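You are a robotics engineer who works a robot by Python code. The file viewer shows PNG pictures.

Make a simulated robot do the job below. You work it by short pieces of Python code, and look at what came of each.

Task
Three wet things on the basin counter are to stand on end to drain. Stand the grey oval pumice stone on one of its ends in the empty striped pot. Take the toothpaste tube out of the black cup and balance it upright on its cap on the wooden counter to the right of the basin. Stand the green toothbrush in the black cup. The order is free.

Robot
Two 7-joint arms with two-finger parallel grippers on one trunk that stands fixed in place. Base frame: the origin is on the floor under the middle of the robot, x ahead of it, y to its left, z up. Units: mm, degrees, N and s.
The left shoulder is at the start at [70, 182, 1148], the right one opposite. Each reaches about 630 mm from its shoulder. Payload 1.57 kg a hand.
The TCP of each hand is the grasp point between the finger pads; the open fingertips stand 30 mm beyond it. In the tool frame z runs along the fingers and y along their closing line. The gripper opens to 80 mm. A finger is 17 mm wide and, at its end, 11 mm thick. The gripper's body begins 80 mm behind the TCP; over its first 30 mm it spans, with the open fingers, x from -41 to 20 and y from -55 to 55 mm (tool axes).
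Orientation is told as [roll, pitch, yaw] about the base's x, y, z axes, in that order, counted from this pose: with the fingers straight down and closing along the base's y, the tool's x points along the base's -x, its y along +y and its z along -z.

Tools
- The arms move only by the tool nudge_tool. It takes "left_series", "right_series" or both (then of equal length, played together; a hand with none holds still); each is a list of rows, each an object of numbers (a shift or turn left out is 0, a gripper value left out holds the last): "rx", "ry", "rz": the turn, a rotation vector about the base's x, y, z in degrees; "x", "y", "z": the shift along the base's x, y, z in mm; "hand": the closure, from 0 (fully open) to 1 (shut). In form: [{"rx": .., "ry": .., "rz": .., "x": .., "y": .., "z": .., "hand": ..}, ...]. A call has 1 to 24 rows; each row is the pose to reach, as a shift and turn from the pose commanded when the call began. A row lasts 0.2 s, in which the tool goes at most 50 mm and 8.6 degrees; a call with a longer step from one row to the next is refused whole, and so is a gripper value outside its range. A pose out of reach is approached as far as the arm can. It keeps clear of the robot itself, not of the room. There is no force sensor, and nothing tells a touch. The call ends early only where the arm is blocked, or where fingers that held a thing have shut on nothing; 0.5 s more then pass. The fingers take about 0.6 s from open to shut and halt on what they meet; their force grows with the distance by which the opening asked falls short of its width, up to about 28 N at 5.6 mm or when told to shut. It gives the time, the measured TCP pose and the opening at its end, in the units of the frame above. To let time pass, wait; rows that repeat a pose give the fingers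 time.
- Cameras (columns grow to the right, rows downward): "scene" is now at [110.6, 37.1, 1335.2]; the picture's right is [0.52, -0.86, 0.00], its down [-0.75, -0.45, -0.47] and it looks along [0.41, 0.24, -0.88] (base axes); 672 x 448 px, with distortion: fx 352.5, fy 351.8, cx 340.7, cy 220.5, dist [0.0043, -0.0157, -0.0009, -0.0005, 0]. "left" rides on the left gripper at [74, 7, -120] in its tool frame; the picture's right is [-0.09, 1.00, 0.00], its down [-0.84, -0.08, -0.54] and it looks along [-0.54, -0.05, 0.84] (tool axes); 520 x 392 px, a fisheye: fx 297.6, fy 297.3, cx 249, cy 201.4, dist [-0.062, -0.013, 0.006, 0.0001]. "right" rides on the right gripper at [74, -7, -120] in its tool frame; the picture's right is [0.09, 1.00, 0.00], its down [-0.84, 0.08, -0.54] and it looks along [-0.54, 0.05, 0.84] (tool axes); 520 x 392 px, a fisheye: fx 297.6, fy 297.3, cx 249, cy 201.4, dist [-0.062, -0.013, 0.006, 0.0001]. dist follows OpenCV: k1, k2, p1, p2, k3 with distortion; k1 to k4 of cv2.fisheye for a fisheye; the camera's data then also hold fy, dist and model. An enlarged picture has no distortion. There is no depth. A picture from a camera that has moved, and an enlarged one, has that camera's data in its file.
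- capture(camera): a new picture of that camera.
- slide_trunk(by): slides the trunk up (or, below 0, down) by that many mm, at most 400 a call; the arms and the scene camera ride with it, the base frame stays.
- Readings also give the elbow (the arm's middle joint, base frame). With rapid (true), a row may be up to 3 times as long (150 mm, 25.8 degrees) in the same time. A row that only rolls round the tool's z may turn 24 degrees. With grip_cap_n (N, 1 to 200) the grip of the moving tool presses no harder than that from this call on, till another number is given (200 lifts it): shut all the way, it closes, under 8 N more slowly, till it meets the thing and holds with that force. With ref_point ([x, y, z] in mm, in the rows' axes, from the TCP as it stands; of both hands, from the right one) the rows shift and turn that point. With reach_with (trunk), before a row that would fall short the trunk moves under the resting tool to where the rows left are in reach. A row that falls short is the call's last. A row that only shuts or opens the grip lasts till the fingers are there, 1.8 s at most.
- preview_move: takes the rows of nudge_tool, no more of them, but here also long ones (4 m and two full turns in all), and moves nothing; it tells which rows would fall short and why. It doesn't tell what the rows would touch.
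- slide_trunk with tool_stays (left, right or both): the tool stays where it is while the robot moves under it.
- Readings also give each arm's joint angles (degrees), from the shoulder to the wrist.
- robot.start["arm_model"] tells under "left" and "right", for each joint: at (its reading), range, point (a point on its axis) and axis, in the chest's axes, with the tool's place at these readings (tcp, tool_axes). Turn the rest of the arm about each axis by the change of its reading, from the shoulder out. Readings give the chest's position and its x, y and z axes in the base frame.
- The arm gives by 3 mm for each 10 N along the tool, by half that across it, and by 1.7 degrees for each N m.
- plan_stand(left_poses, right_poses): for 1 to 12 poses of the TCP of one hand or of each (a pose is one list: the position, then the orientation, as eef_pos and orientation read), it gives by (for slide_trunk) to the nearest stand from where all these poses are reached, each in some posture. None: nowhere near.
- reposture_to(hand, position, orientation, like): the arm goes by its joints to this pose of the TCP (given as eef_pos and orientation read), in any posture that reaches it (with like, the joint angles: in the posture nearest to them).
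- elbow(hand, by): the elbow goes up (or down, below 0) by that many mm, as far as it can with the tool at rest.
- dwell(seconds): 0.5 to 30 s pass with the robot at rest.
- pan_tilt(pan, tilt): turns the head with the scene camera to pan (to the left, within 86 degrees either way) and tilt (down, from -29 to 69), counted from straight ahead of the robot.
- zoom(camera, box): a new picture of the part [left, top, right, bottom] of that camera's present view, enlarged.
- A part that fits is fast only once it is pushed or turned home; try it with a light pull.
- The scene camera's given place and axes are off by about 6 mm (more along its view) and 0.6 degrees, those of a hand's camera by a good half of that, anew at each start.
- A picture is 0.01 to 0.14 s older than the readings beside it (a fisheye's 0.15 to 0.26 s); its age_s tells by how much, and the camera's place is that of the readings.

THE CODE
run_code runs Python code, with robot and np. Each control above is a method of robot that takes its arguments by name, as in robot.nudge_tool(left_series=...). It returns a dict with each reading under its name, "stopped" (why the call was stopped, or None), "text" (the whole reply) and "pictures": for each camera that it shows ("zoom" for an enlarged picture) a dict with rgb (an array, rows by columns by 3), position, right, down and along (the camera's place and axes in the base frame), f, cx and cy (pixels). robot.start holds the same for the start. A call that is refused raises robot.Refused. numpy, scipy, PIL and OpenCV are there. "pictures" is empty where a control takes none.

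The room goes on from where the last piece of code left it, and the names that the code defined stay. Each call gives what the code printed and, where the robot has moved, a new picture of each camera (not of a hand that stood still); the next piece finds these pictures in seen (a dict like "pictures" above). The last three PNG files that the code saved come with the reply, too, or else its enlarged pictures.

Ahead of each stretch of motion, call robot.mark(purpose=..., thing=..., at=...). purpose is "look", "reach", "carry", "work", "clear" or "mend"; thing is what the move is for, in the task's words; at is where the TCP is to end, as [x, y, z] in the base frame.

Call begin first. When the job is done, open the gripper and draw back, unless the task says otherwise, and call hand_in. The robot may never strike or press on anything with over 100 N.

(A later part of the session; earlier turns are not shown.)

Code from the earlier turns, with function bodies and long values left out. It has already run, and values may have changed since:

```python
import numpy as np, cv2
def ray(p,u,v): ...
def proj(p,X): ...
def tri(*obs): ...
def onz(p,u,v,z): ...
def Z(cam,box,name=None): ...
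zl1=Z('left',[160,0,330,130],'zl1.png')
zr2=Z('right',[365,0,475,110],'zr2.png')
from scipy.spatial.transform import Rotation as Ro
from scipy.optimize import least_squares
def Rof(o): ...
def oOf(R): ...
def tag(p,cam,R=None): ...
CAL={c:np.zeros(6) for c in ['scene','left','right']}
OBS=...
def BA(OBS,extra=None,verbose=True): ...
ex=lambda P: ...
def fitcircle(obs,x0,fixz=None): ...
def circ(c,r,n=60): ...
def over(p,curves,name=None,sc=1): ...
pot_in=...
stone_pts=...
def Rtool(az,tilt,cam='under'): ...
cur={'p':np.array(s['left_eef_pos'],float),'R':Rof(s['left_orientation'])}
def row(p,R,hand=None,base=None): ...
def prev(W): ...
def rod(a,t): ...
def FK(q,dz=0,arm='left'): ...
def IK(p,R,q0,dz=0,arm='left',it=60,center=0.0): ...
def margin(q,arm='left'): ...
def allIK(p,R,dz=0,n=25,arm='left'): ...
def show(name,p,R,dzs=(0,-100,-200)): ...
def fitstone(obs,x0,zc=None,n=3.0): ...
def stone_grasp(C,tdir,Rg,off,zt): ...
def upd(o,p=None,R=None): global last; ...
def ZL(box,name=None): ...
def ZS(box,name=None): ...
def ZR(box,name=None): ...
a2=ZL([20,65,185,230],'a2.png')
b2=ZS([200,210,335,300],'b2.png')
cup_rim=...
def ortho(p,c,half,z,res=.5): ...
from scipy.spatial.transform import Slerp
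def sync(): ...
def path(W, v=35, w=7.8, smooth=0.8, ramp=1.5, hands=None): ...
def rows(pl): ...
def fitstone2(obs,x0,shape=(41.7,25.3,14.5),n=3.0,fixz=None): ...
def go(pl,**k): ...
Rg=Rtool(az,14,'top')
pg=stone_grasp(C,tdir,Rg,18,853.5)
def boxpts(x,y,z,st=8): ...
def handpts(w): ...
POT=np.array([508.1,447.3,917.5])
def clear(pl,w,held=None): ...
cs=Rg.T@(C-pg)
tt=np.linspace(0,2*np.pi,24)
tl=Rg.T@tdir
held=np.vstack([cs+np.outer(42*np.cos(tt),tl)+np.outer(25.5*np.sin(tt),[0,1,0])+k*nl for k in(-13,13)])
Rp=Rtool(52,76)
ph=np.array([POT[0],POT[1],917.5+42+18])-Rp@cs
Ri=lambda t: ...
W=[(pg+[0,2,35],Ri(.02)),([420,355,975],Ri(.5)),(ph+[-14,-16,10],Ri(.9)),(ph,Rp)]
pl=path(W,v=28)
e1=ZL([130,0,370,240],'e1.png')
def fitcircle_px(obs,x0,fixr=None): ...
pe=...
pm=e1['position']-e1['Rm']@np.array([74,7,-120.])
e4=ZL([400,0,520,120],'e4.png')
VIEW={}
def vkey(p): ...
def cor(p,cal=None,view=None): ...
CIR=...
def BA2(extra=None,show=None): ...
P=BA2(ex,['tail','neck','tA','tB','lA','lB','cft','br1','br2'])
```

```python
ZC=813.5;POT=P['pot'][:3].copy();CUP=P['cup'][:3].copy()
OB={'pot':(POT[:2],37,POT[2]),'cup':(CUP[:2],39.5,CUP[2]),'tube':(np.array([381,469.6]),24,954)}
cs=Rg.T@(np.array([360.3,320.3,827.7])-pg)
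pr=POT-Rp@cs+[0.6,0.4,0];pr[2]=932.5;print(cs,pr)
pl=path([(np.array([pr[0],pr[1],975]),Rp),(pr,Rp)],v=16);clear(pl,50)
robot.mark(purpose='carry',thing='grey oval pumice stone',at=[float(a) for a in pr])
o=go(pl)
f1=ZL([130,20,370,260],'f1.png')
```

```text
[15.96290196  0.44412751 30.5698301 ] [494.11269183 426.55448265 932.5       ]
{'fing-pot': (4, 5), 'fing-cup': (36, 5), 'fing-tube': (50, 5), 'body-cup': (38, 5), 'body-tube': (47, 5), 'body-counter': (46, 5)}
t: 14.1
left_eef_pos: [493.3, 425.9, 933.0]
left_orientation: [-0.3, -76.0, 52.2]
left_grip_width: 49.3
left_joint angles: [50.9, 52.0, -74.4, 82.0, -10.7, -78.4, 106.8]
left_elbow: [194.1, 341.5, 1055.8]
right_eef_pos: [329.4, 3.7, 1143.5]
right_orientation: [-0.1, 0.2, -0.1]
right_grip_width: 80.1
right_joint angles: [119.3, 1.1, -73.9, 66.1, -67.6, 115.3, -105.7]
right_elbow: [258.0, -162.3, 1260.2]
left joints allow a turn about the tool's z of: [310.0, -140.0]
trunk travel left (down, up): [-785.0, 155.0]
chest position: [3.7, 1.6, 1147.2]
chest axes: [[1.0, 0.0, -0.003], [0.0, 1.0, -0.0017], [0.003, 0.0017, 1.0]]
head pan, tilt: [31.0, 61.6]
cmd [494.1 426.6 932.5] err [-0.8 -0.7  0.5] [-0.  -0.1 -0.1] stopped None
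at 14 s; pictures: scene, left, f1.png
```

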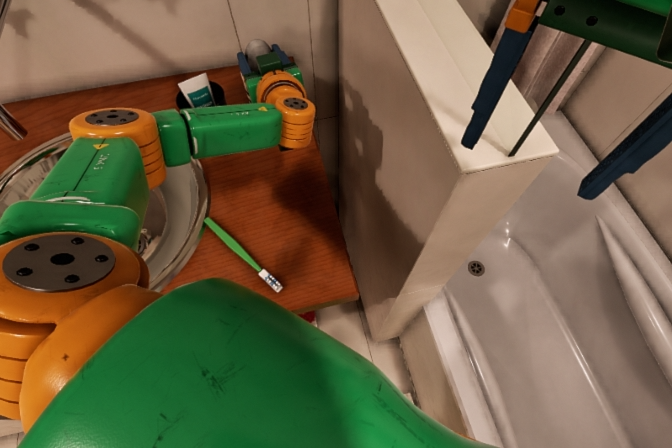

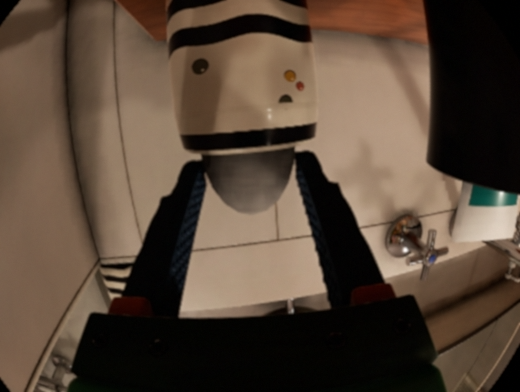

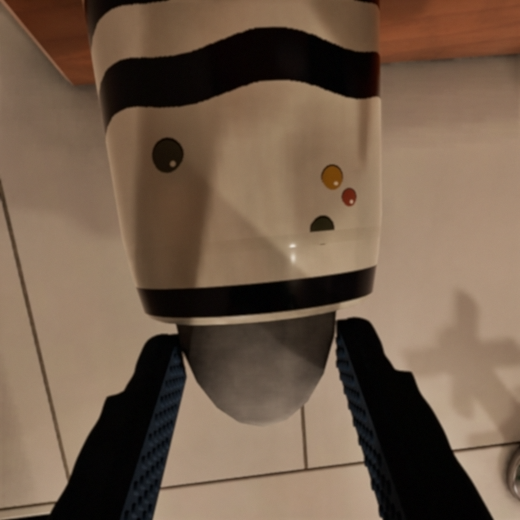

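```python
OBS['sg']+=[(f1,168,155)];OBS['sy']+=[(f1,332,177)];OBS['sr']+=[(f1,349,197)]
robot.mark(purpose='clear',thing='grey oval pumice stone',at=[float(a) for a in pr])
o=go([(cur['p'],cur['R'],0.15)])
P=BA2(ex,['tail','neck','tA','tB','lA','lB','cft','br1','br2'])
for pa,pb,c in [(zl1,a2,(170,290)),(b2,zl1,(265,270)),(zr2,a2,(170,290))]:
    zz=np.arange(805,825,.5);sc=[np.corrcoef(ortho(pa,c,25,z_).ravel(),ortho(pb,c,25,z_).ravel())[0,1] for z_ in zz];print(c,zz[np.argmax(sc)],round(max(sc),2))
```

```text
t: 14.7
left_eef_pos: [492.3, 424.5, 932.5]
left_orientation: [-0.3, -75.9, 52.2]
left_grip_width: 67.7
left_joint angles: [50.9, 52.1, -74.3, 82.2, -10.5, -78.4, 106.7]
left_elbow: [194.1, 341.5, 1055.8]
right_eef_pos: [329.3, 3.6, 1143.5]
right_orientation: [-0.1, 0.2, -0.1]
right_grip_width: 80.1
right_joint angles: [119.3, 1.1, -74.0, 66.1, -67.6, 115.3, -105.7]
right_elbow: [258.0, -162.3, 1260.2]
left joints allow a turn about the tool's z of: [310.0, -140.0]
trunk travel left (down, up): [-785.0, 155.0]
chest position: [3.4, 1.4, 1147.2]
chest axes: [[1.0, 0.0, -0.0028], [0.0, 1.0, -0.0016], [0.0028, 0.0016, 1.0]]
head pan, tilt: [31.0, 61.6]
cmd [494.1 426.6 932.5] err [-1.8 -2.1  0. ] [-0.1  0.  -0.1] stopped None
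scene [ 1.17  1.83  2.48 -0.56  0.15  0.38] [2.2 2.1 2.4 0.2 0.2 0.2]
left [-1.14 -0.91  1.53  0.02  0.51 -0.11] [1.2 1.  1.4 0.2 0.2 0.2]
right [-1.27  0.58  5.02 -0.21 -0.24  0.26] [1.7 1.7 2.1 0.2 0.2 0.2]
   left [ 0.58  0.08 -0.36 -0.    0.06 -0.03]
   left [-0.16  0.22  0.76 -0.01  0.01 -0.03]
   left [-0.45 -0.96 -0.03  0.05 -0.03  0.01]
   left [-0.02  0.4  -0.18 -0.03  0.02  0.04]
   right [-0.09  0.04  0.21 -0.03 -0.03  0.04]
   scene [-0.11 -0.21  0.28 -0.04 -0.02  0.04]
   scene [ 0.13  0.26 -0.25  0.01  0.03 -0.02]
cost 27.489278007459927 362
tail [234.1 371.1 820.4] [1.  1.6 2.4]
neck [209.1 239.1 818.2] [1.2 1.4 2.5]
tA [359.5 480.2 952.9] [0.7 1.8 1.6]
tB [401.6 460.4 953.1] [0.7 1.8 1.5]
cft [259.6  95.1 812.1] [1.5 1.6 4.9]
br1 [198.6 199.8 827.3] [1.2 1.4 2.5]
br2 [204.4 198.5 827.2] [1.2 1.4 2.5]
lA [363.3 474.9 933.3] [0.7 1.8 1.7]
lB [395.1 459.9 933.6] [0.7 1.8 1.6]
pot [509.  447.5 911.8  31.9]
cup [380.3 469.9 917.4  39. ]
(170, 290) 813.0 0.99
(265, 270) 812.0 0.99
(170, 290) 814.0 0.97
at 15 s; pictures: scene, left
```

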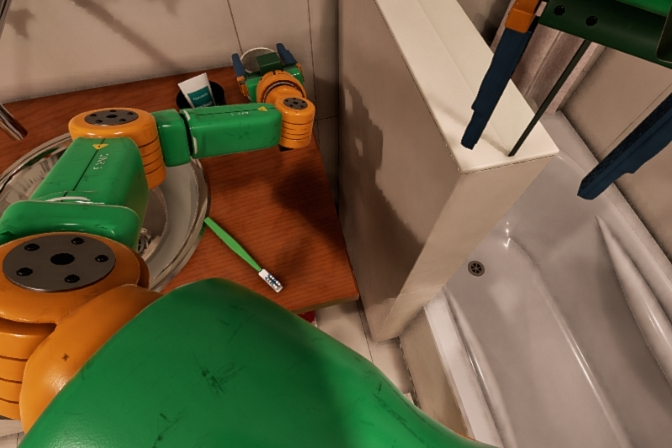

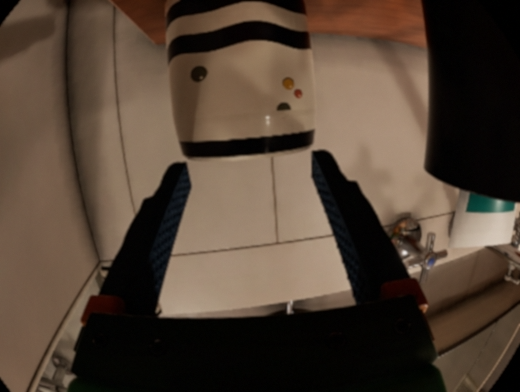

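```python
import os;print(sorted(os.listdir('.')))
f2=ZL([130,20,370,260],'f2.png');print(f1['position'],f2['position'],f1['along'],f2['along'],f1['age_s'],f2['age_s'])
f3=ZL([420,150,520,260],'f3.png');f4=ZS([170,25,320,125],'f4.png')
```

```text
['.link', '.mark', '.new', '.shown', 'a1.png', 'a2.png', 'a3.png', 'a4.png', 'b1.png', 'b2.png', 'c1.png', 'c2.png', 'c3.png', 'd0.png', 'd1.png', 'd2.png', 'e1.png', 'e2.png', 'e3.png', 'e4.png', 'f1.png', 'now.json', 'o1.png', 'pics', 'printed.txt', 'zl1.png', 'zl2.png', 'zl3.png', 'zl4.png', 'zr2.png', 'zr3.png', 'zr4.png', 'zr5.png', 'zr6.png', 'zs3.png', 'zs4.png', 'zs5.png', 'zs6.png', 'zs7.png', 'zs8.png']
[404.5 325.  890.1] [403.7 325.3 889.8] [0.6213 0.7148 0.3211] [0.6229 0.7152 0.317 ] 0.19 0.181
at 15 s; pictures: f2.png, f3.png, f4.png
```

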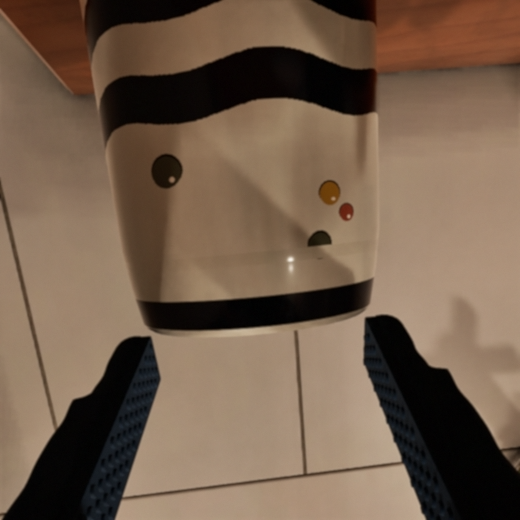

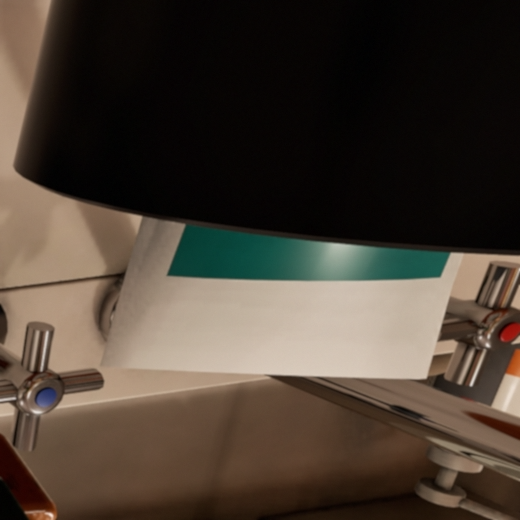

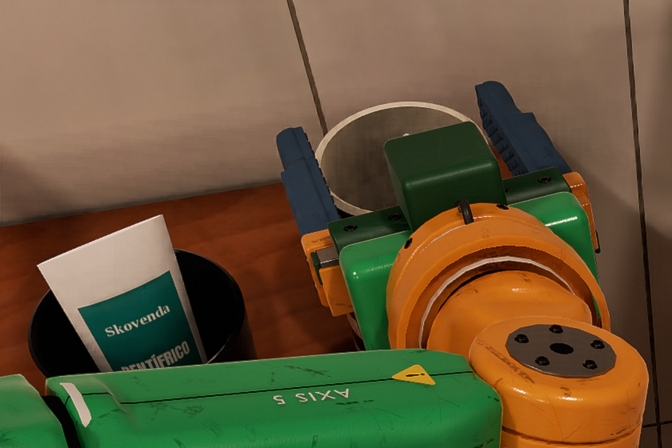

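```python
for k,uv in {'sg':(167,171),'sy':(329,192),'sr':(346,212)}.items(): OBS[k][-1]=(f2,)+uv
OBS['tA']+=[(f3,427,379)];OBS['tB']+=[(f3,102,367)];OBS['lA']+=[(f3,442,277)];OBS['lB']+=[(f3,167,275)]
P=BA2(ex,['tail','neck','tA','tB','lA','lB','cft','br1','br2'])
def zcounter(L):
    for pa,pb,c in L:
        zz=np.arange(805,825,.5);sc=[np.corrcoef(ortho(pa,c,25,z_).ravel(),ortho(pb,c,25,z_).ravel())[0,1] for z_ in zz];print(c,zz[np.argmax(sc)],round(max(sc),2))
zcounter([(zl1,a2,(170,290)),(b2,zl1,(265,270))])
Rt=Rtool(64.8,40)
for dz in (0,115):
  for al in (0,8):
    for phi in (0,25):
        Rb=Rtool(79.3,al);Rc=Rtool(phi,76-al,'top');sl=Slerp([0,1],Ro.from_matrix([Rb,Rc]))
        W=[([450,400,990],Rtool(58,60)),([362,430,1000],Rt),([377,463,955],Rt)]
        W2=[([377,463,1070],Rt),([392,324,1010],Rt),([392,324,950],Rt),([360,280,1010],Rt),([225,300,900],Rb),([212,254,844],Rb),([222,300,900],Rb),([290,400,1020],sl(.5).as_matrix()),([385,472,1060],Rc),([385,472,942],Rc)]
        print(dz,al,phi,prev(W+[(np.array(p)-[0,0,dz],R) for p,R in W2])['text'])
```

```text
scene [ 1.98  2.09  2.14 -0.51  0.15  0.37] [2.1 2.1 2.4 0.2 0.2 0.2]
left [-1.42 -0.95  0.89  0.05  0.47 -0.06] [1.2 0.9 1.3 0.2 0.2 0.1]
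right [-1.43  1.06  5.07 -0.26 -0.24  0.27] [1.7 1.7 2.2 0.2 0.2 0.2]
   left [ 0.49  0.03 -0.25  0.    0.06 -0.02]
   left [-0.17  0.16  0.5  -0.01 -0.   -0.03]
   left [ 0.23 -0.81  0.18  0.06  0.01 -0.02]
   left [-0.72  0.44 -0.37 -0.04 -0.01  0.06]
   right [-0.1   0.08  0.21 -0.04 -0.04  0.04]
   scene [-0.09 -0.2   0.27 -0.04 -0.02  0.04]
   scene [ 0.13  0.25 -0.23  0.01  0.03 -0.02]
cost 27.117726704227785 374
tail [234.6 370.5 822.2] [1.  1.6 2.3]
neck [209.6 239.  820. ] [1.1 1.4 2.4]
tA [359.5 478.9 954.5] [0.6 1.6 1.3]
tB [401.1 459.1 954.8] [0.5 1.6 1.3]
cft [259.9  95.6 814. ] [1.5 1.6 4.8]
br1 [199.1 199.8 829.1] [1.1 1.3 2.4]
br2 [204.9 198.5 829. ] [1.1 1.3 2.4]
lA [363.3 473.5 935.1] [0.6 1.6 1.4]
lB [395.  458.8 935.2] [0.5 1.6 1.4]
pot [508.3 446.5 913.3  31.8]
cup [380.3 468.9 919.   38.8]
(170, 290) 814.5 0.99
(265, 270) 814.0 0.99
0 0 0 every row is in reach
0 0 25 left hand would fall short: row 12, 13 (row 12: joint 1, 2, 7 at its end (1 is at the shoulder); short by 16.0 mm and 10.0 degrees; another posture of the arm reaches the last pose; with reach_with the robot looks for a place from which the rows are in reach)
0 8 0 left hand would fall short: row 9, 10 (row 9: joint 4 at its end (1 is at the shoulder); short by 49.0 mm and 0.0 degrees; another posture of the arm reaches the last pose; with reach_with the robot looks for a place from which the rows are in reach)
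0 8 25 left hand would fall short: row 9, 10 (row 9: joint 4 at its end (1 is at the shoulder); short by 49.0 mm and 0.0 degrees; another posture of the arm reaches the last pose; with reach_with the robot looks for a place from which the rows are in reach)
115 0 0 left hand would fall short: row 13 (row 13: joint 1, 3 at its end (1 is at the shoulder); short by 30.0 mm and 0.0 degrees; another posture of the arm reaches the last pose; with reach_with the robot looks for a place from which the rows are in reach)
115 0 25 every row is in reach
115 8 0 left hand would fall short: row 13 (row 13: joint 1, 3 at its end (1 is at the shoulder); short by 14.0 mm and 0.0 degrees; another posture of the arm reaches the last pose; with reach_with the robot looks for a place from which the rows are in reach)
115 8 25 every row is in reach
at 15 s; pictures: scene
```

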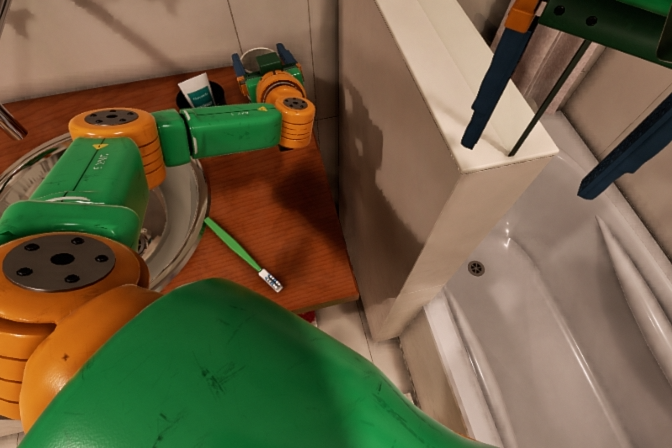

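```python
ZC=814.2;POT=P['pot'][:3].copy();CUP=P['cup'][:3].copy();TT=(P['tA']+P['tB'])/2
e=P['tB']-P['tA'];azt=np.degrees(np.arctan2(e[1],e[0]))+90;Rt=Rtool(azt,40)
pt=TT-[0,0,9]-12*Rt[:,2];ptp=pt-45*Rt[:,2];print(azt,TT,pt,ptp)
sl=Slerp([0,1],Ro.from_matrix([cur['R'],Rt]));Ri=lambda t:sl(t).as_matrix()
pl=path([(cur['p']+[-10,-12,35],Ri(.1)),([420,410,1000],Ri(.7)),(ptp,Rt)],v=30);print(len(pl));clear(pl,68)
print(robot.preview_move(left_series=rows(pl))['text'])
```

```text
64.60266752347451 [380.33072787 468.99795451 954.65806666] [377.022482   462.02996768 954.85059998] [364.61656001 435.90001705 989.32259992]
8
{'fing-pot': (12, 0), 'fing-cup': (31, 0), 'fing-tube': (13, 5), 'body-cup': (44, 0), 'body-tube': (51, 0), 'body-counter': (56, 0)}
every row is in reach
at 15 s; pictures: scene
```

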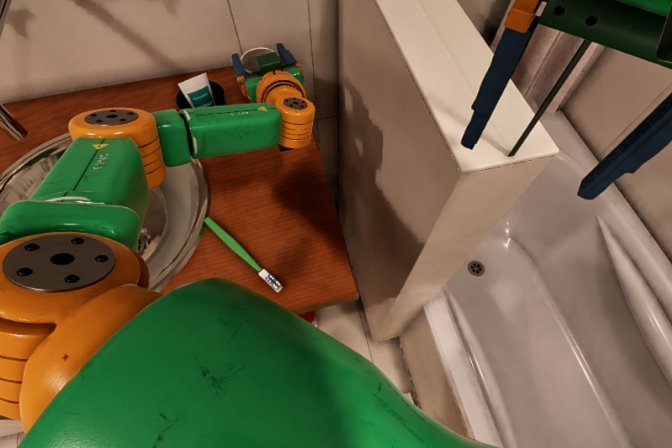

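```python
pl=path([(cur['p']+[-10,-12,35],Ri(.1)),([420,405,1003],Ri(.7)),(ptp,Rt)],v=30)
robot.mark(purpose='reach',thing='toothpaste tube',at=[float(a) for a in pt])
o=go(pl)
g1=ZL([140,0,360,220],'g1.png');g2=ZS([207,30,319,105],'g2.png');g3=ZR([415,170,502,257],'g3.png')
```

```text
t: 17.0
left_eef_pos: [364.4, 435.2, 991.8]
left_orientation: [-0.4, -40.0, 64.6]
left_grip_width: 67.7
left_joint angles: [58.6, 81.5, -54.3, 114.0, 47.4, -98.0, 90.6]
left_elbow: [119.5, 394.0, 1132.9]
right_eef_pos: [329.4, 3.4, 1143.4]
right_orientation: [-0.1, 0.2, -0.1]
right_grip_width: 80.1
right_joint angles: [119.2, 1.1, -74.0, 65.9, -67.7, 115.3, -106.0]
right_elbow: [258.0, -162.3, 1260.2]
left joints allow a turn about the tool's z of: [260.0, -80.0]
trunk travel left (down, up): [-785.0, 155.0]
chest position: [2.2, 1.1, 1148.2]
chest axes: [[1.0, 0.0, -0.0023], [0.0, 1.0, -0.0018], [0.0023, 0.0018, 1.0]]
head pan, tilt: [31.0, 61.6]
cmd [364.6 435.9 989.3] err [-0.2 -0.7  2.5] [-0.1 -0.3 -0.3] stopped None
at 17 s; pictures: scene, left, g1.png, g2.png, g3.png
```

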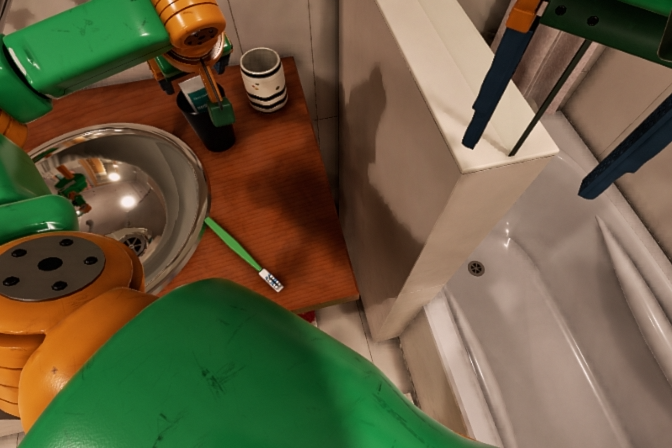

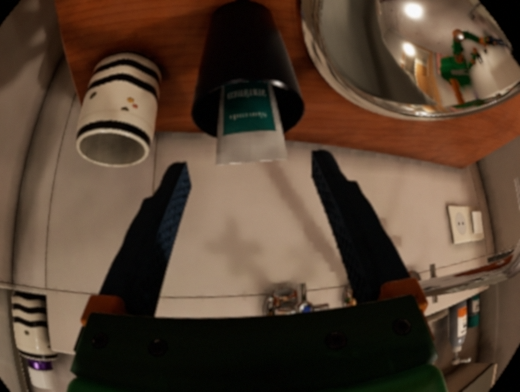

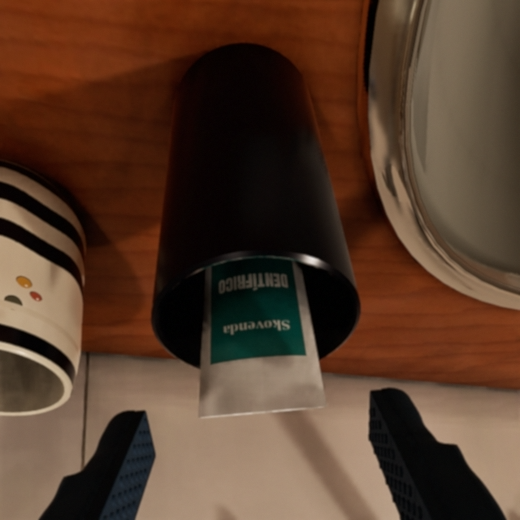

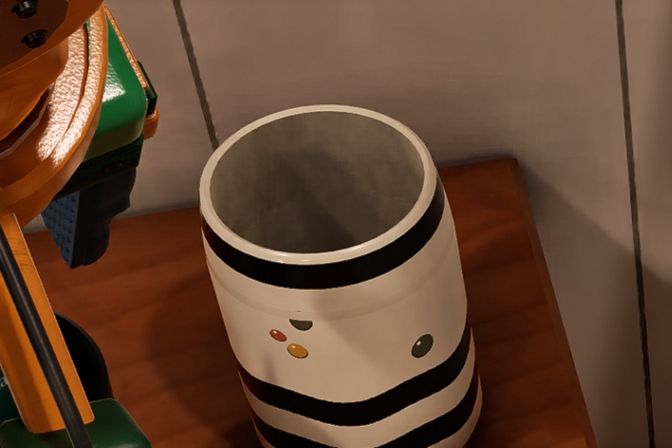

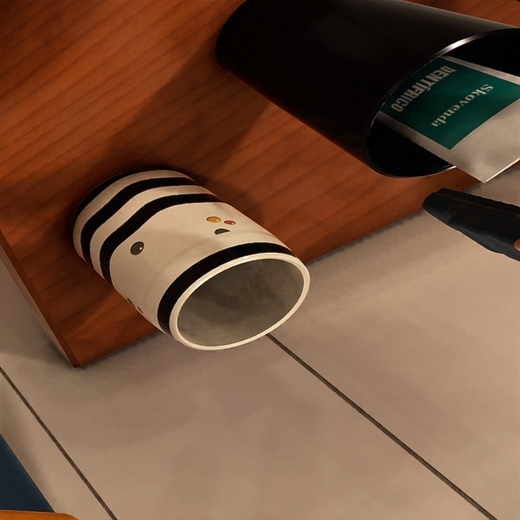

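```python
print(proj(cor(g1),[P['tA'],P['tB'],P['lA'],P['lB']]))
OBS['tA']+=[(g1,326,406)];OBS['tB']+=[(g1,199,417)];OBS['lA']+=[(g1,306,355)];OBS['lB']+=[(g1,210,364)];OBS['sy']+=[(g1,24,282)];OBS['sr']+=[(g1,35,296)]
CIR['cup'][0].append((g1,[(152,318),(165,288),(205,262),(260,253),(315,261),(348,283),(360,308),(350,335),(325,357),(163,346),(190,365)]))
P=BA2(ex,['tail','neck','tA','tB','lA','lB'])
zcounter([(zl1,a2,(170,290)),(b2,zl1,(265,270))])
```

```text
[[324.35831316 401.58705741]
 [195.6809655  412.48850701]
 [303.83963837 350.20036141]
 [208.01171108 358.99356587]]
scene [ 0.96  2.44  2.46 -0.51  0.17  0.35] [2.  2.1 2.3 0.2 0.2 0.2]
left [-0.25 -0.52  1.74 -0.01  0.46 -0.04] [1.  0.8 1.1 0.2 0.2 0.1]
right [-1.06  1.07  5.02 -0.26 -0.22  0.27] [1.6 1.7 2.1 0.2 0.2 0.2]
   left [ 0.4   0.18 -0.48 -0.03  0.03 -0.03]
   left [ 0.41 -0.2   0.05  0.02  0.03  0.  ]
   left [-0.17  0.1   0.68 -0.   -0.   -0.03]
   left [ 0.18 -0.68  0.25  0.05  0.01 -0.01]
   left [-1.07  0.51 -0.36 -0.04 -0.02  0.07]
   right [-0.08  0.08  0.21 -0.04 -0.03  0.04]
   scene [-0.11 -0.21  0.28 -0.04 -0.02  0.04]
   scene [ 0.13  0.26 -0.25  0.01  0.03 -0.02]
cost 28.81488136721478 409
tail [234.  371.9 820.7] [0.9 1.2 2.1]
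neck [208.9 240.  818.5] [1.  1.1 2.1]
tA [359.2 480.4 953.7] [0.5 1.2 1.2]
tB [400.9 460.7 953.9] [0.5 1.2 1.2]
lA [363.  475.1 934.2] [0.5 1.2 1.3]
lB [394.8 460.3 934.3] [0.5 1.2 1.2]
pot [508.6 448.  912.1  31.9]
cup [380.1 470.5 917.9  38.9]
(170, 290) 813.0 0.99
(265, 270) 812.5 0.99
at 17 s; pictures: none, as the robot has not moved
```

```python
ZC=813;POT=P['pot'][:3].copy();CUP=P['cup'][:3].copy();TT=(P['tA']+P['tB'])/2
pt=TT-[0,0,10]-12*Rt[:,2];print(pt)
robot.mark(purpose='reach',thing='toothpaste tube',at=[float(a) for a in pt])
o=go(path([(pt,Rt)],v=18))
h1=ZL([130,80,370,320],'h1.png');h2=ZR([433,130,520,217],'h2.png')
```

```text
[376.7303703  463.54739838 952.96721051]
t: 18.2
left_eef_pos: [376.5, 464.6, 953.4]
left_orientation: [-0.1, -40.0, 64.7]
left_grip_width: 67.7
left_joint angles: [53.3, 80.8, -57.3, 104.1, 43.7, -86.0, 88.7]
left_elbow: [118.1, 392.2, 1128.8]
right_eef_pos: [329.4, 3.7, 1143.4]
right_orientation: [-0.1, 0.2, -0.1]
right_grip_width: 80.1
right_joint angles: [119.2, 1.2, -74.0, 66.1, -67.6, 115.3, -105.9]
right_elbow: [258.0, -162.3, 1260.2]
left joints allow a turn about the tool's z of: [260.0, -80.0]
trunk travel left (down, up): [-785.0, 155.0]
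chest position: [2.4, 1.4, 1148.2]
chest axes: [[1.0, 0.0, -0.0025], [0.0, 1.0, -0.0021], [0.0025, 0.0021, 1.0]]
head pan, tilt: [31.0, 61.6]
cmd [376.7 463.5 953. ] err [-0.2  1.1  0.4] [-0.  -0.1  0. ] stopped None
at 18 s; pictures: scene, left, h1.png, h2.png
```

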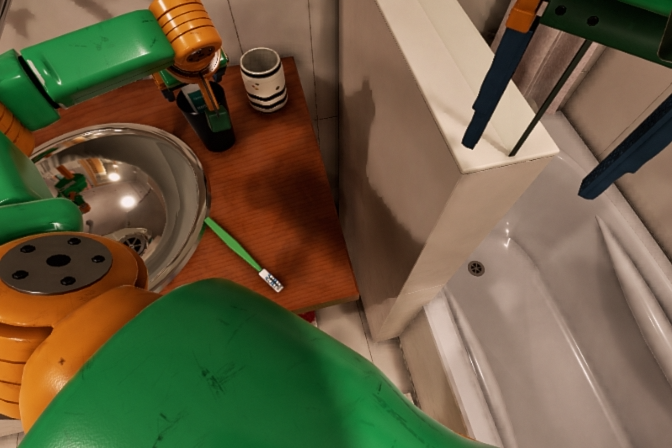

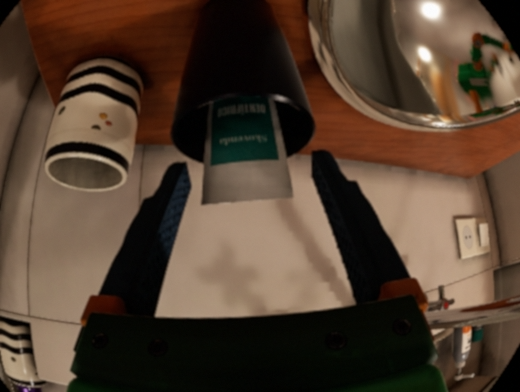

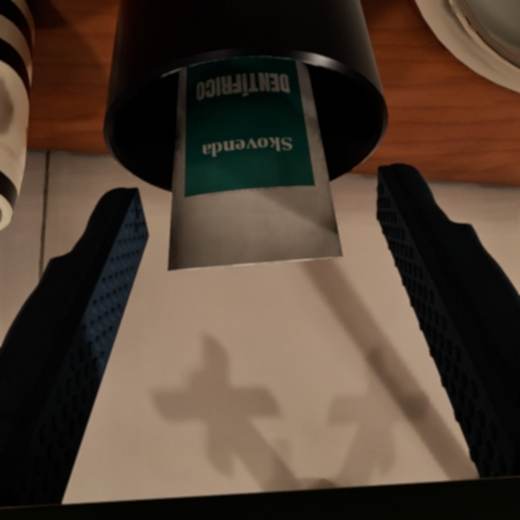

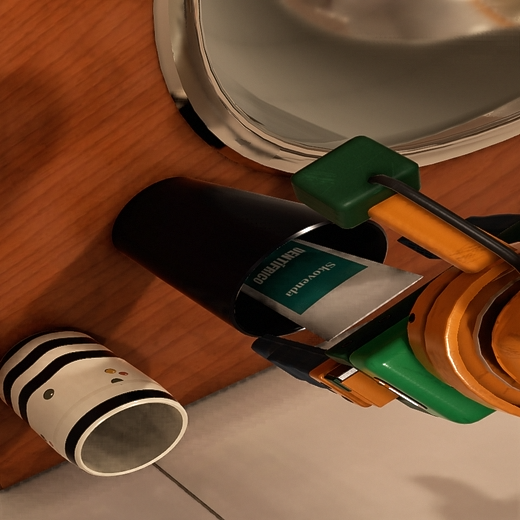

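```python
pt=pt-1.7*Rt[:,1]
robot.mark(purpose='reach',thing='toothpaste tube',at=[float(a) for a in pt])
o=go([(pt,Rt,0.25),(pt,Rt,1.0)],grip_cap_n=12)
h3=ZL([130,80,370,320],'h3.png');h4=ZR([433,130,520,217],'h4.png')
```

```text
t: 20.0
left_eef_pos: [377.1, 462.5, 953.8]
left_orientation: [-0.1, -39.9, 64.8]
left_grip_width: 45.0
left_joint angles: [53.5, 80.0, -57.1, 103.5, 43.4, -86.3, 88.6]
left_elbow: [122.7, 395.2, 1125.4]
right_eef_pos: [329.0, 3.5, 1143.5]
right_orientation: [-0.1, 0.2, 0.0]
right_grip_width: 80.1
right_joint angles: [119.2, 1.1, -74.0, 65.9, -67.7, 115.3, -105.9]
right_elbow: [258.0, -162.3, 1260.2]
left joints allow a turn about the tool's z of: [260.0, -80.0]
trunk travel left (down, up): [-785.0, 155.0]
chest position: [1.9, 0.9, 1148.2]
chest axes: [[1.0, 0.0, -0.002], [0.0, 1.0, -0.0017], [0.002, 0.0017, 1.0]]
head pan, tilt: [31.0, 61.6]
cmd [378.3 462.8 953. ] err [-1.2 -0.3  0.8] [-0.1 -0.   0.1] stopped None
at 20 s; pictures: scene, left, h3.png, h4.png
```

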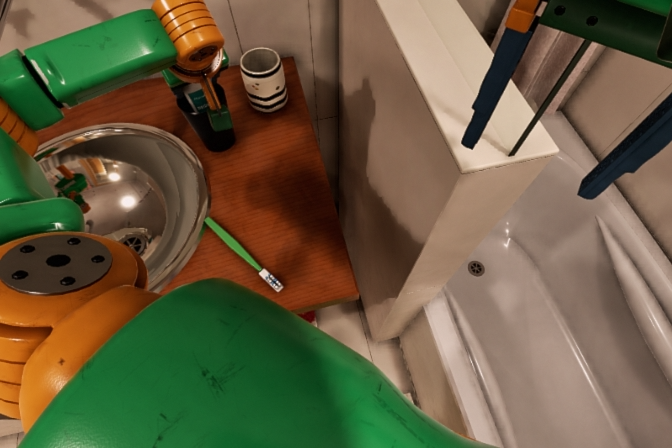

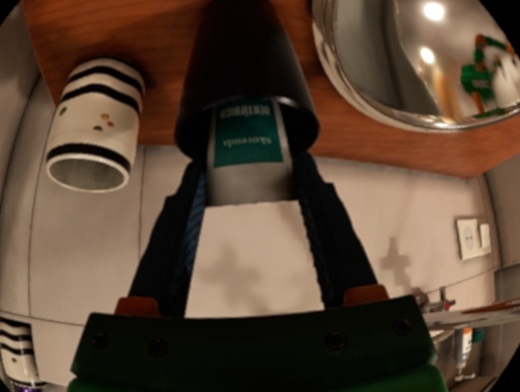

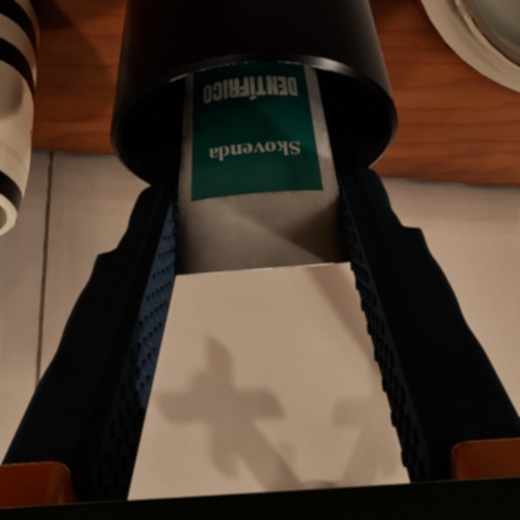

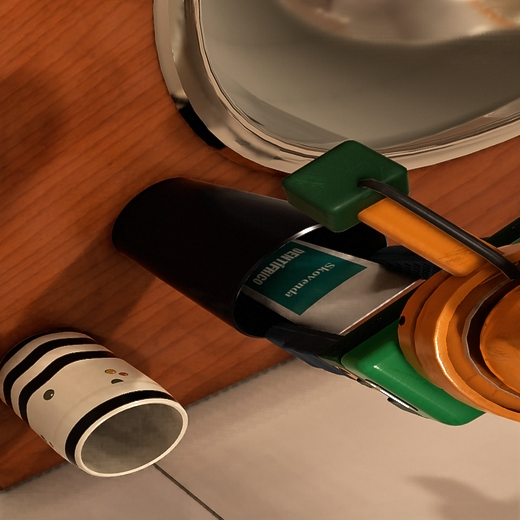

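```python
OB={'pot':(POT[:2],37,POT[2]),'cup':(CUP[:2],39.5,CUP[2])}
PL=np.array([388,318.]);dxy=np.append(PL-TT[:2],0)
heldT=np.vstack([(circ([TT[0],TT[1],z_],16,12)-pt)@Rt for z_ in (814,850,890)])
W=[(pt+[0,0,128],Rt),(pt+.42*dxy+[0,0,128],Rt),(pt+.95*dxy+[0,0,60],Rt),(pt+dxy+[0,0,15],Rt)]
pl=path(W,v=26,smooth=.6);print(len(pl),[tuple((a[0]-pt).round()) for a in pl]);clear(pl[6:],45,heldT)
t=robot.preview_move(left_series=rows(pl))['text'];print(t)
if t.startswith('every'):
    robot.mark(purpose='carry',thing='toothpaste tube',at=[float(a) for a in pt+dxy-[0,0,5]])
    o=go(pl)
    i1=ZL([125,0,365,240],'i1.png');i2=ZS([190,70,370,190],'i2.png');i3=ZR([380,110,490,220],'i3.png')
```

```text
15 [(np.float64(-0.0), np.float64(0.0), np.float64(9.0)), (np.float64(-0.0), np.float64(0.0), np.float64(32.0)), (np.float64(-0.0), np.float64(0.0), np.float64(57.0)), (np.float64(0.0), np.float64(-0.0), np.float64(83.0)), (np.float64(0.0), np.float64(-1.0), np.float64(108.0)), (np.float64(0.0), np.float64(-10.0), np.float64(124.0)), (np.float64(2.0), np.float64(-31.0), np.float64(128.0)), (np.float64(3.0), np.float64(-56.0), np.float64(126.0)), (np.float64(4.0), np.float64(-78.0), np.float64(116.0)), (np.float64(5.0), np.float64(-97.0), np.float64(100.0)), (np.float64(6.0), np.float64(-117.0), np.float64(84.0)), (np.float64(7.0), np.float64(-135.0), np.float64(67.0)), (np.float64(8.0), np.float64(-146.0), np.float64(46.0)), (np.float64(8.0), np.float64(-151.0), np.float64(23.0)), (np.float64(8.0), np.float64(-153.0), np.float64(15.0))]
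{'held-cup': (22, 1), 'held-counter': (16, 8)}
every row is in reach
t: 23.4
left_eef_pos: [386.3, 309.9, 967.6]
left_orientation: [-0.1, -39.9, 64.8]
left_grip_width: 45.0
left_joint angles: [89.9, 56.8, -95.0, 117.6, 54.1, -108.1, 121.6]
left_elbow: [206.5, 350.2, 1145.5]
right_eef_pos: [329.4, 3.6, 1143.4]
right_orientation: [-0.1, 0.2, -0.1]
right_grip_width: 80.1
right_joint angles: [119.5, 1.1, -74.4, 66.1, -67.2, 115.0, -105.8]
right_elbow: [258.7, -166.7, 1261.6]
left joints allow a turn about the tool's z of: [300.0, -50.0]
trunk travel left (down, up): [-785.0, 155.0]
chest position: [3.5, 1.2, 1148.4]
chest axes: [[1.0, 0.0, -0.003], [0.0, 1.0, -0.0015], [0.003, 0.0015, 1.0]]
head pan, tilt: [31.0, 61.6]
cmd [386.2 310.3 968. ] err [ 0.1 -0.4 -0.4] [-0.1 -0.   0.1] stopped None
at 23 s; pictures: scene, left, i1.png, i2.png, i3.png
```

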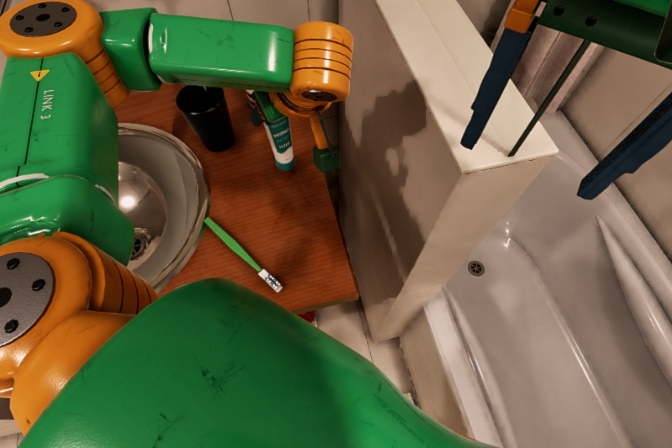

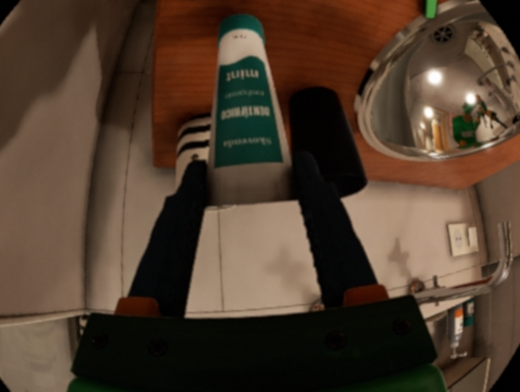

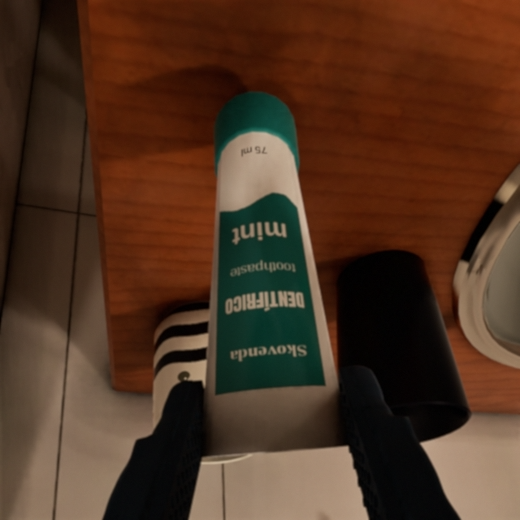

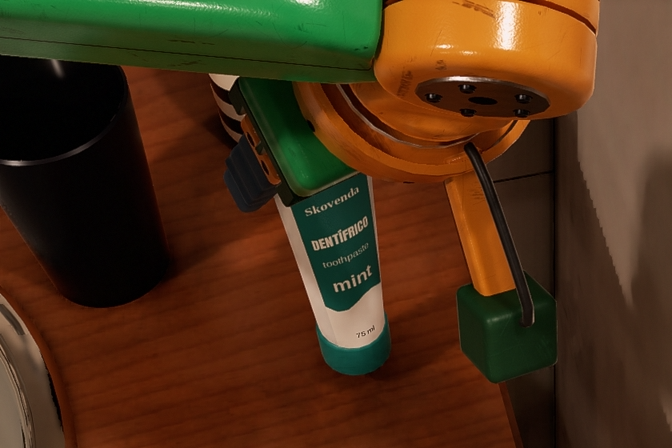

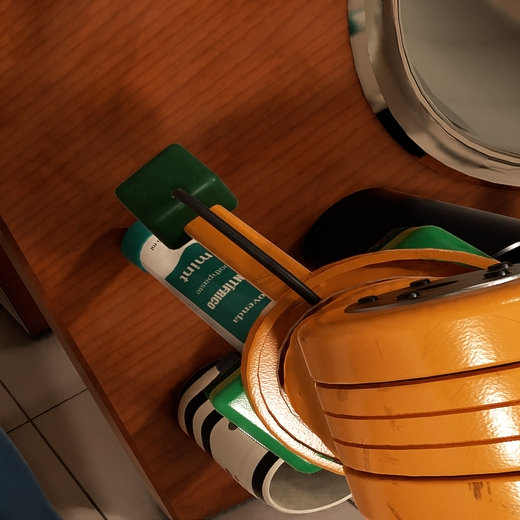

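```python
j1=ZL([197,0,284,87],'j1.png');j2=ZS([228,115,340,190],'j2.png');j3=ZR([370,115,457,202],'j3.png')
```

```text
at 23 s; pictures: j1.png, j2.png, j3.png
```

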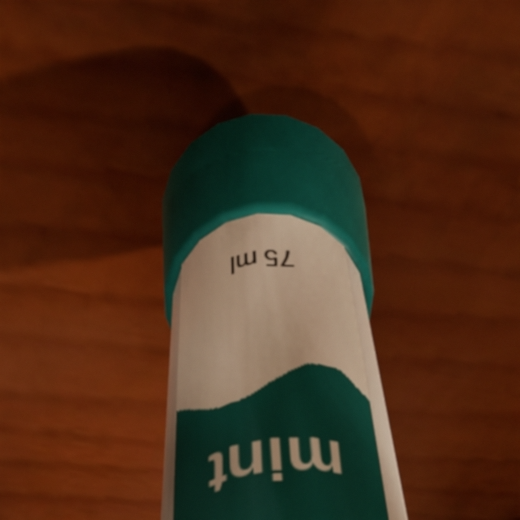

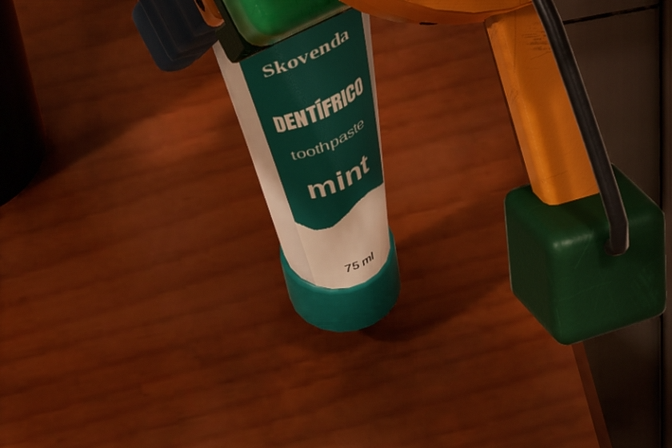

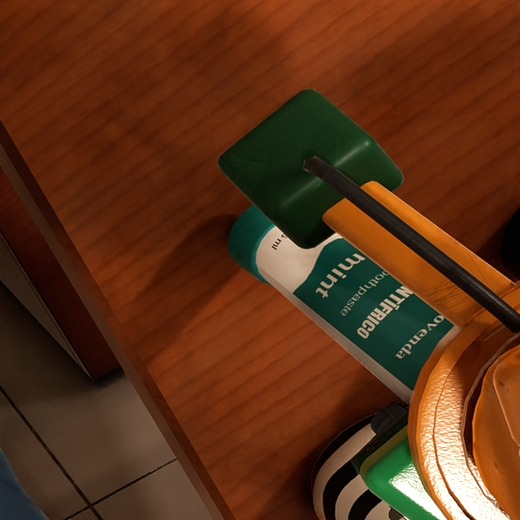

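```python
capb=[(j1,[(165,195),(180,161),(212,128),(250,114),(285,116),(318,129),(345,153),(361,184)]),(j2,[(291,302),(305,321),(330,331),(355,331),(380,319),(396,300)]),(j3,[(229,245),(233,227),(243,212)])]
print(fitcircle_px(capb,[388,318,832,16]))
for z_ in (828,831,834,837): print(z_,[fitcircle([a],[388,318,z_,16],z_)[0] for a in capb[:2]])
print('l',tri((cor(j1),232,265),(cor(j2),373,257),(cor(j3),274,248)),'idot',tri((cor(j1),277,477),(cor(j2),338,167),(cor(j3),340,268)))
for p,pts in [(h1,[(315,184),(185,194),(342,256),(168,269)]),(h3,[(323,189),(191,199)]),(i1,[(325,385),(215,394)])]:
    print([(p['Rm'].T@ray(p,u,v)[1]).round(3) for u,v in pts])
```

```text
(array([391.3, 320.8, 831. ,  16.3]), 0.82)
828 [array([393. , 323. , 828. ,  16.7]), array([392. , 321.4, 828. ,  16.4])]
831 [array([391.9, 320.9, 831. ,  16.4]), array([390.4, 319.7, 831. ,  16.3])]
834 [array([390.8, 318.8, 834. ,  16.2]), array([388.7, 318. , 834. ,  16.2])]
837 [array([389.7, 316.7, 837. ,  15.9]), array([387.1, 316.4, 837. ,  16.1])]
l (array([386.4, 301.6, 863.5]), [1.1, 0.9, 0.5]) idot (array([381.1, 302.1, 902.6]), [1.4, 2.1, 2.8])
[array([-0.421,  0.064,  0.905]), array([-0.415, -0.166,  0.894]), array([-0.535,  0.102,  0.839]), array([-0.525, -0.207,  0.825])]
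[array([-0.434,  0.075,  0.898]), array([-0.428, -0.159,  0.89 ])]
[array([-0.433,  0.074,  0.899]), array([-0.428, -0.159,  0.89 ])]
at 23 s; pictures: none, as the robot has not moved
```

```python
ps=cur['p']-[0,0,21.5]
robot.mark(purpose='carry',thing='toothpaste tube',at=[float(a) for a in ps])
p0=cur['p'].copy()
o=go([(p0-[0,0,d],Rt,None) for d in (5,12,17,20,21.5)])
k1=ZL([197,0,284,87],'k1.png');k2=ZS([228,115,340,190],'k2.png');k3=ZR([370,115,457,202],'k3.png')
```

```text
t: 24.8
left_eef_pos: [386.2, 308.9, 947.6]
left_orientation: [-0.2, -40.0, 64.8]
left_grip_width: 45.0
left_joint angles: [86.7, 56.2, -96.4, 117.1, 51.2, -106.0, 123.5]
left_elbow: [210.1, 350.6, 1137.8]
right_eef_pos: [329.3, 3.5, 1143.4]
right_orientation: [-0.1, 0.2, -0.1]
right_grip_width: 80.1
right_joint angles: [119.5, 1.1, -74.4, 66.0, -67.3, 115.0, -105.9]
right_elbow: [258.7, -166.7, 1261.6]
left joints allow a turn about the tool's z of: [310.0, -60.0]
trunk travel left (down, up): [-785.0, 155.0]
chest position: [3.2, 1.1, 1148.5]
chest axes: [[1.0, 0.0, -0.0027], [0.0, 1.0, -0.0014], [0.0027, 0.0014, 1.0]]
head pan, tilt: [31.0, 61.6]
cmd [386.2 310.3 946.5] err [-0.  -1.4  1.1] [-0.1 -0.1  0.1] stopped None
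at 25 s; pictures: scene, left, k1.png, k2.png, k3.png
```

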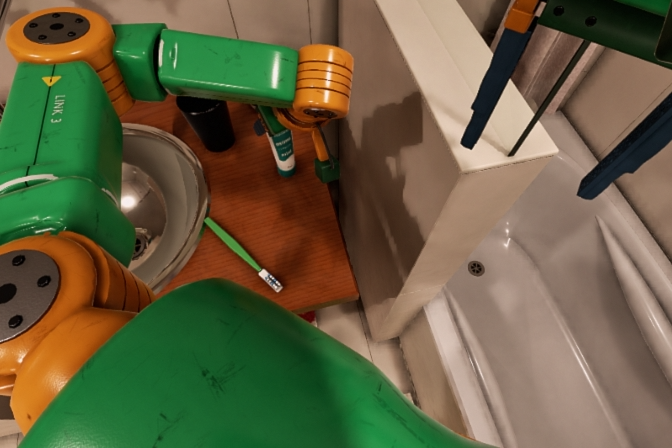

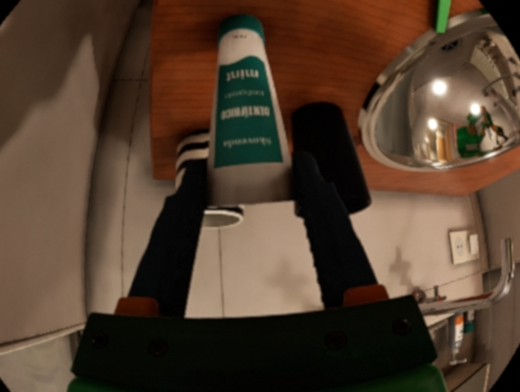

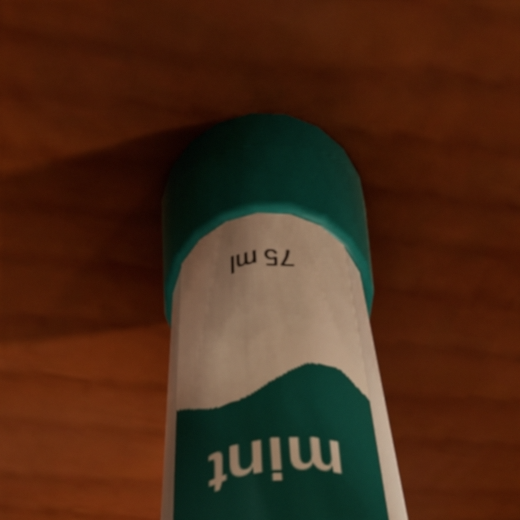

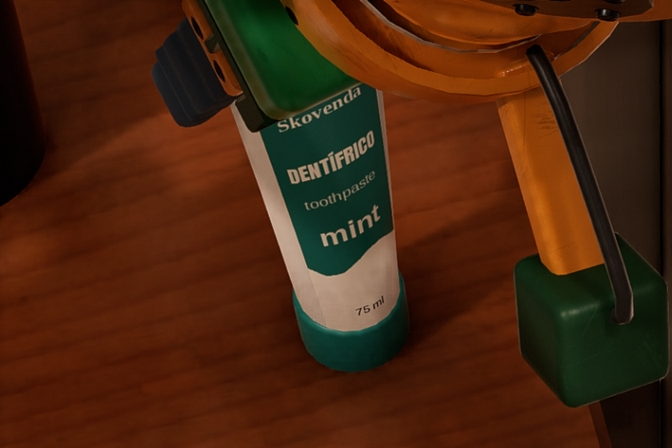

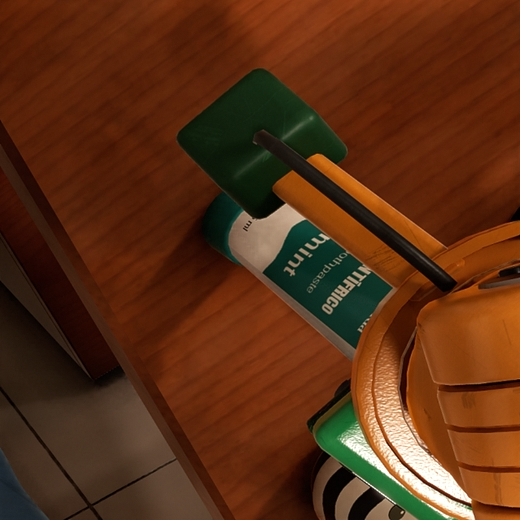

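```python
robot.mark(purpose='clear',thing='toothpaste tube',at=[float(a) for a in ps])
o=go([(ps,Rt,0.15)])
m1=ZL([197,0,284,87],'m1.png');m2=ZS([228,115,340,190],'m2.png');m3=ZS([200,210,335,300],'m3.png')
```

```text
t: 25.4
left_eef_pos: [386.3, 310.3, 948.0]
left_orientation: [-0.2, -39.9, 64.7]
left_grip_width: 68.0
left_joint angles: [86.7, 56.3, -96.4, 116.9, 51.2, -105.8, 123.3]
left_elbow: [210.2, 351.9, 1135.6]
right_eef_pos: [329.3, 3.6, 1143.4]
right_orientation: [-0.1, 0.2, -0.1]
right_grip_width: 80.1
right_joint angles: [119.5, 1.1, -74.4, 66.0, -67.3, 115.0, -105.9]
right_elbow: [258.7, -166.7, 1261.6]
left joints allow a turn about the tool's z of: [310.0, -60.0]
trunk travel left (down, up): [-785.0, 155.0]
chest position: [3.2, 1.1, 1148.4]
chest axes: [[1.0, 0.0, -0.0027], [0.0, 1.0, -0.0014], [0.0027, 0.0014, 1.0]]
head pan, tilt: [31.0, 61.6]
cmd [386.2 310.3 946.5] err [ 0.1 -0.   1.5] [-0.2 -0.1 -0. ] stopped None
at 26 s; pictures: scene, left, m1.png, m2.png, m3.png
```

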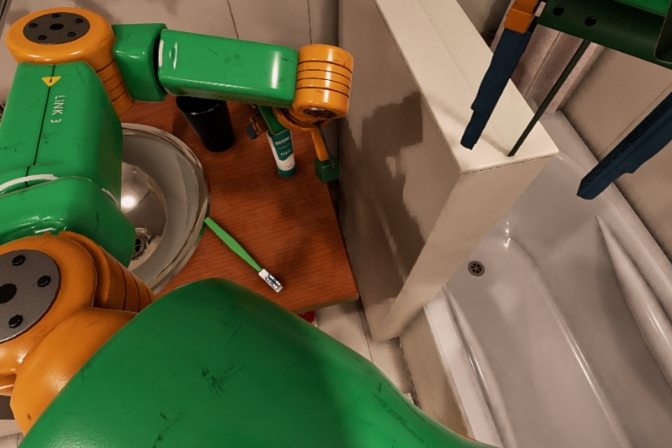

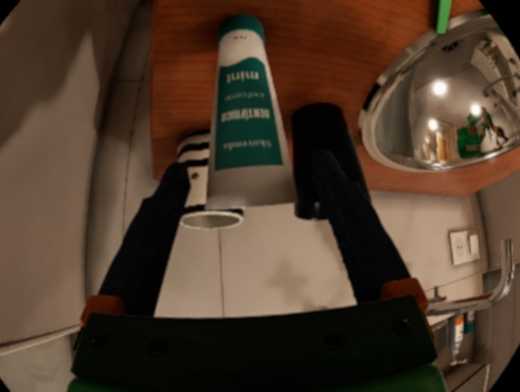

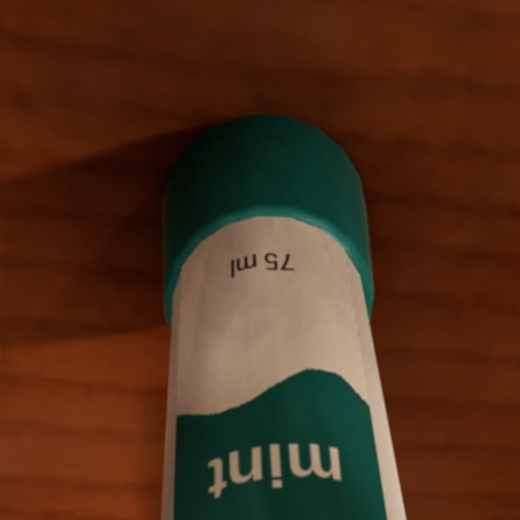

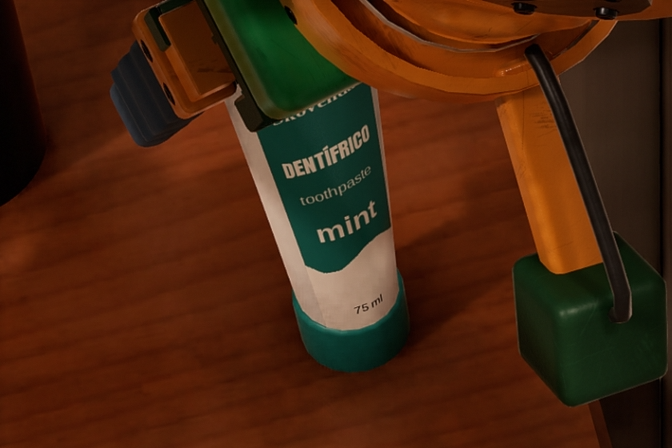

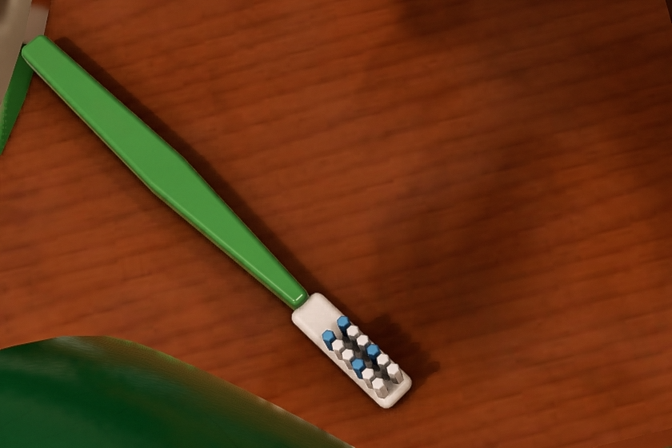

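```python
OB['tube']=(np.array([389,320.]),24,949)
bt=P['tail']-P['neck'];bt[2]=0;bt/=np.linalg.norm(bt);azb=np.degrees(np.arctan2(bt[1],bt[0]))
Rb=Rtool(azb,0);pb=P['tail']-117*bt;pb[2]=844;pbp=pb+22*bt+[0,0,32];print(azb,pb,pbp)
sl=Slerp([0,1],Ro.from_matrix([Rt,Rb]));Ri=lambda t:sl(t).as_matrix()
W=[(cur['p']+[-13,-27,36],Rtool(azt,30)),([335,265,988],Ri(.5)),([255,280,930],Ri(.9)),(pbp,Rb)]
pl=path(W,v=[22,32,35,30],smooth=.6,hands=[.15,.15,.25,.6,.6]);print(len(pl));clear(pl[1:],68);clear(pl[2:],68)
print([tuple(((a[0]-cur['p'])@Rt).round()) for a in pl[:4]])
print(robot.preview_move(left_series=rows(pl+[(pb,Rb,None)]))['text'])
```

```text
79.23470823765311 [212.09636148 256.99437098 844.        ] [216.20565869 278.60718376 876.        ]
11
{'fing-tube': (9, 0), 'fing-counter': (33, 9)}
{'fing-tube': (15, 0), 'fing-counter': (33, 8)}
[(np.float64(-0.0), np.float64(0.0), np.float64(-7.0)), (np.float64(0.0), np.float64(0.0), np.float64(-25.0)), (np.float64(3.0), np.float64(4.0), np.float64(-45.0)), (np.float64(12.0), np.float64(16.0), np.float64(-60.0))]
every row is in reach
at 26 s; pictures: scene
```

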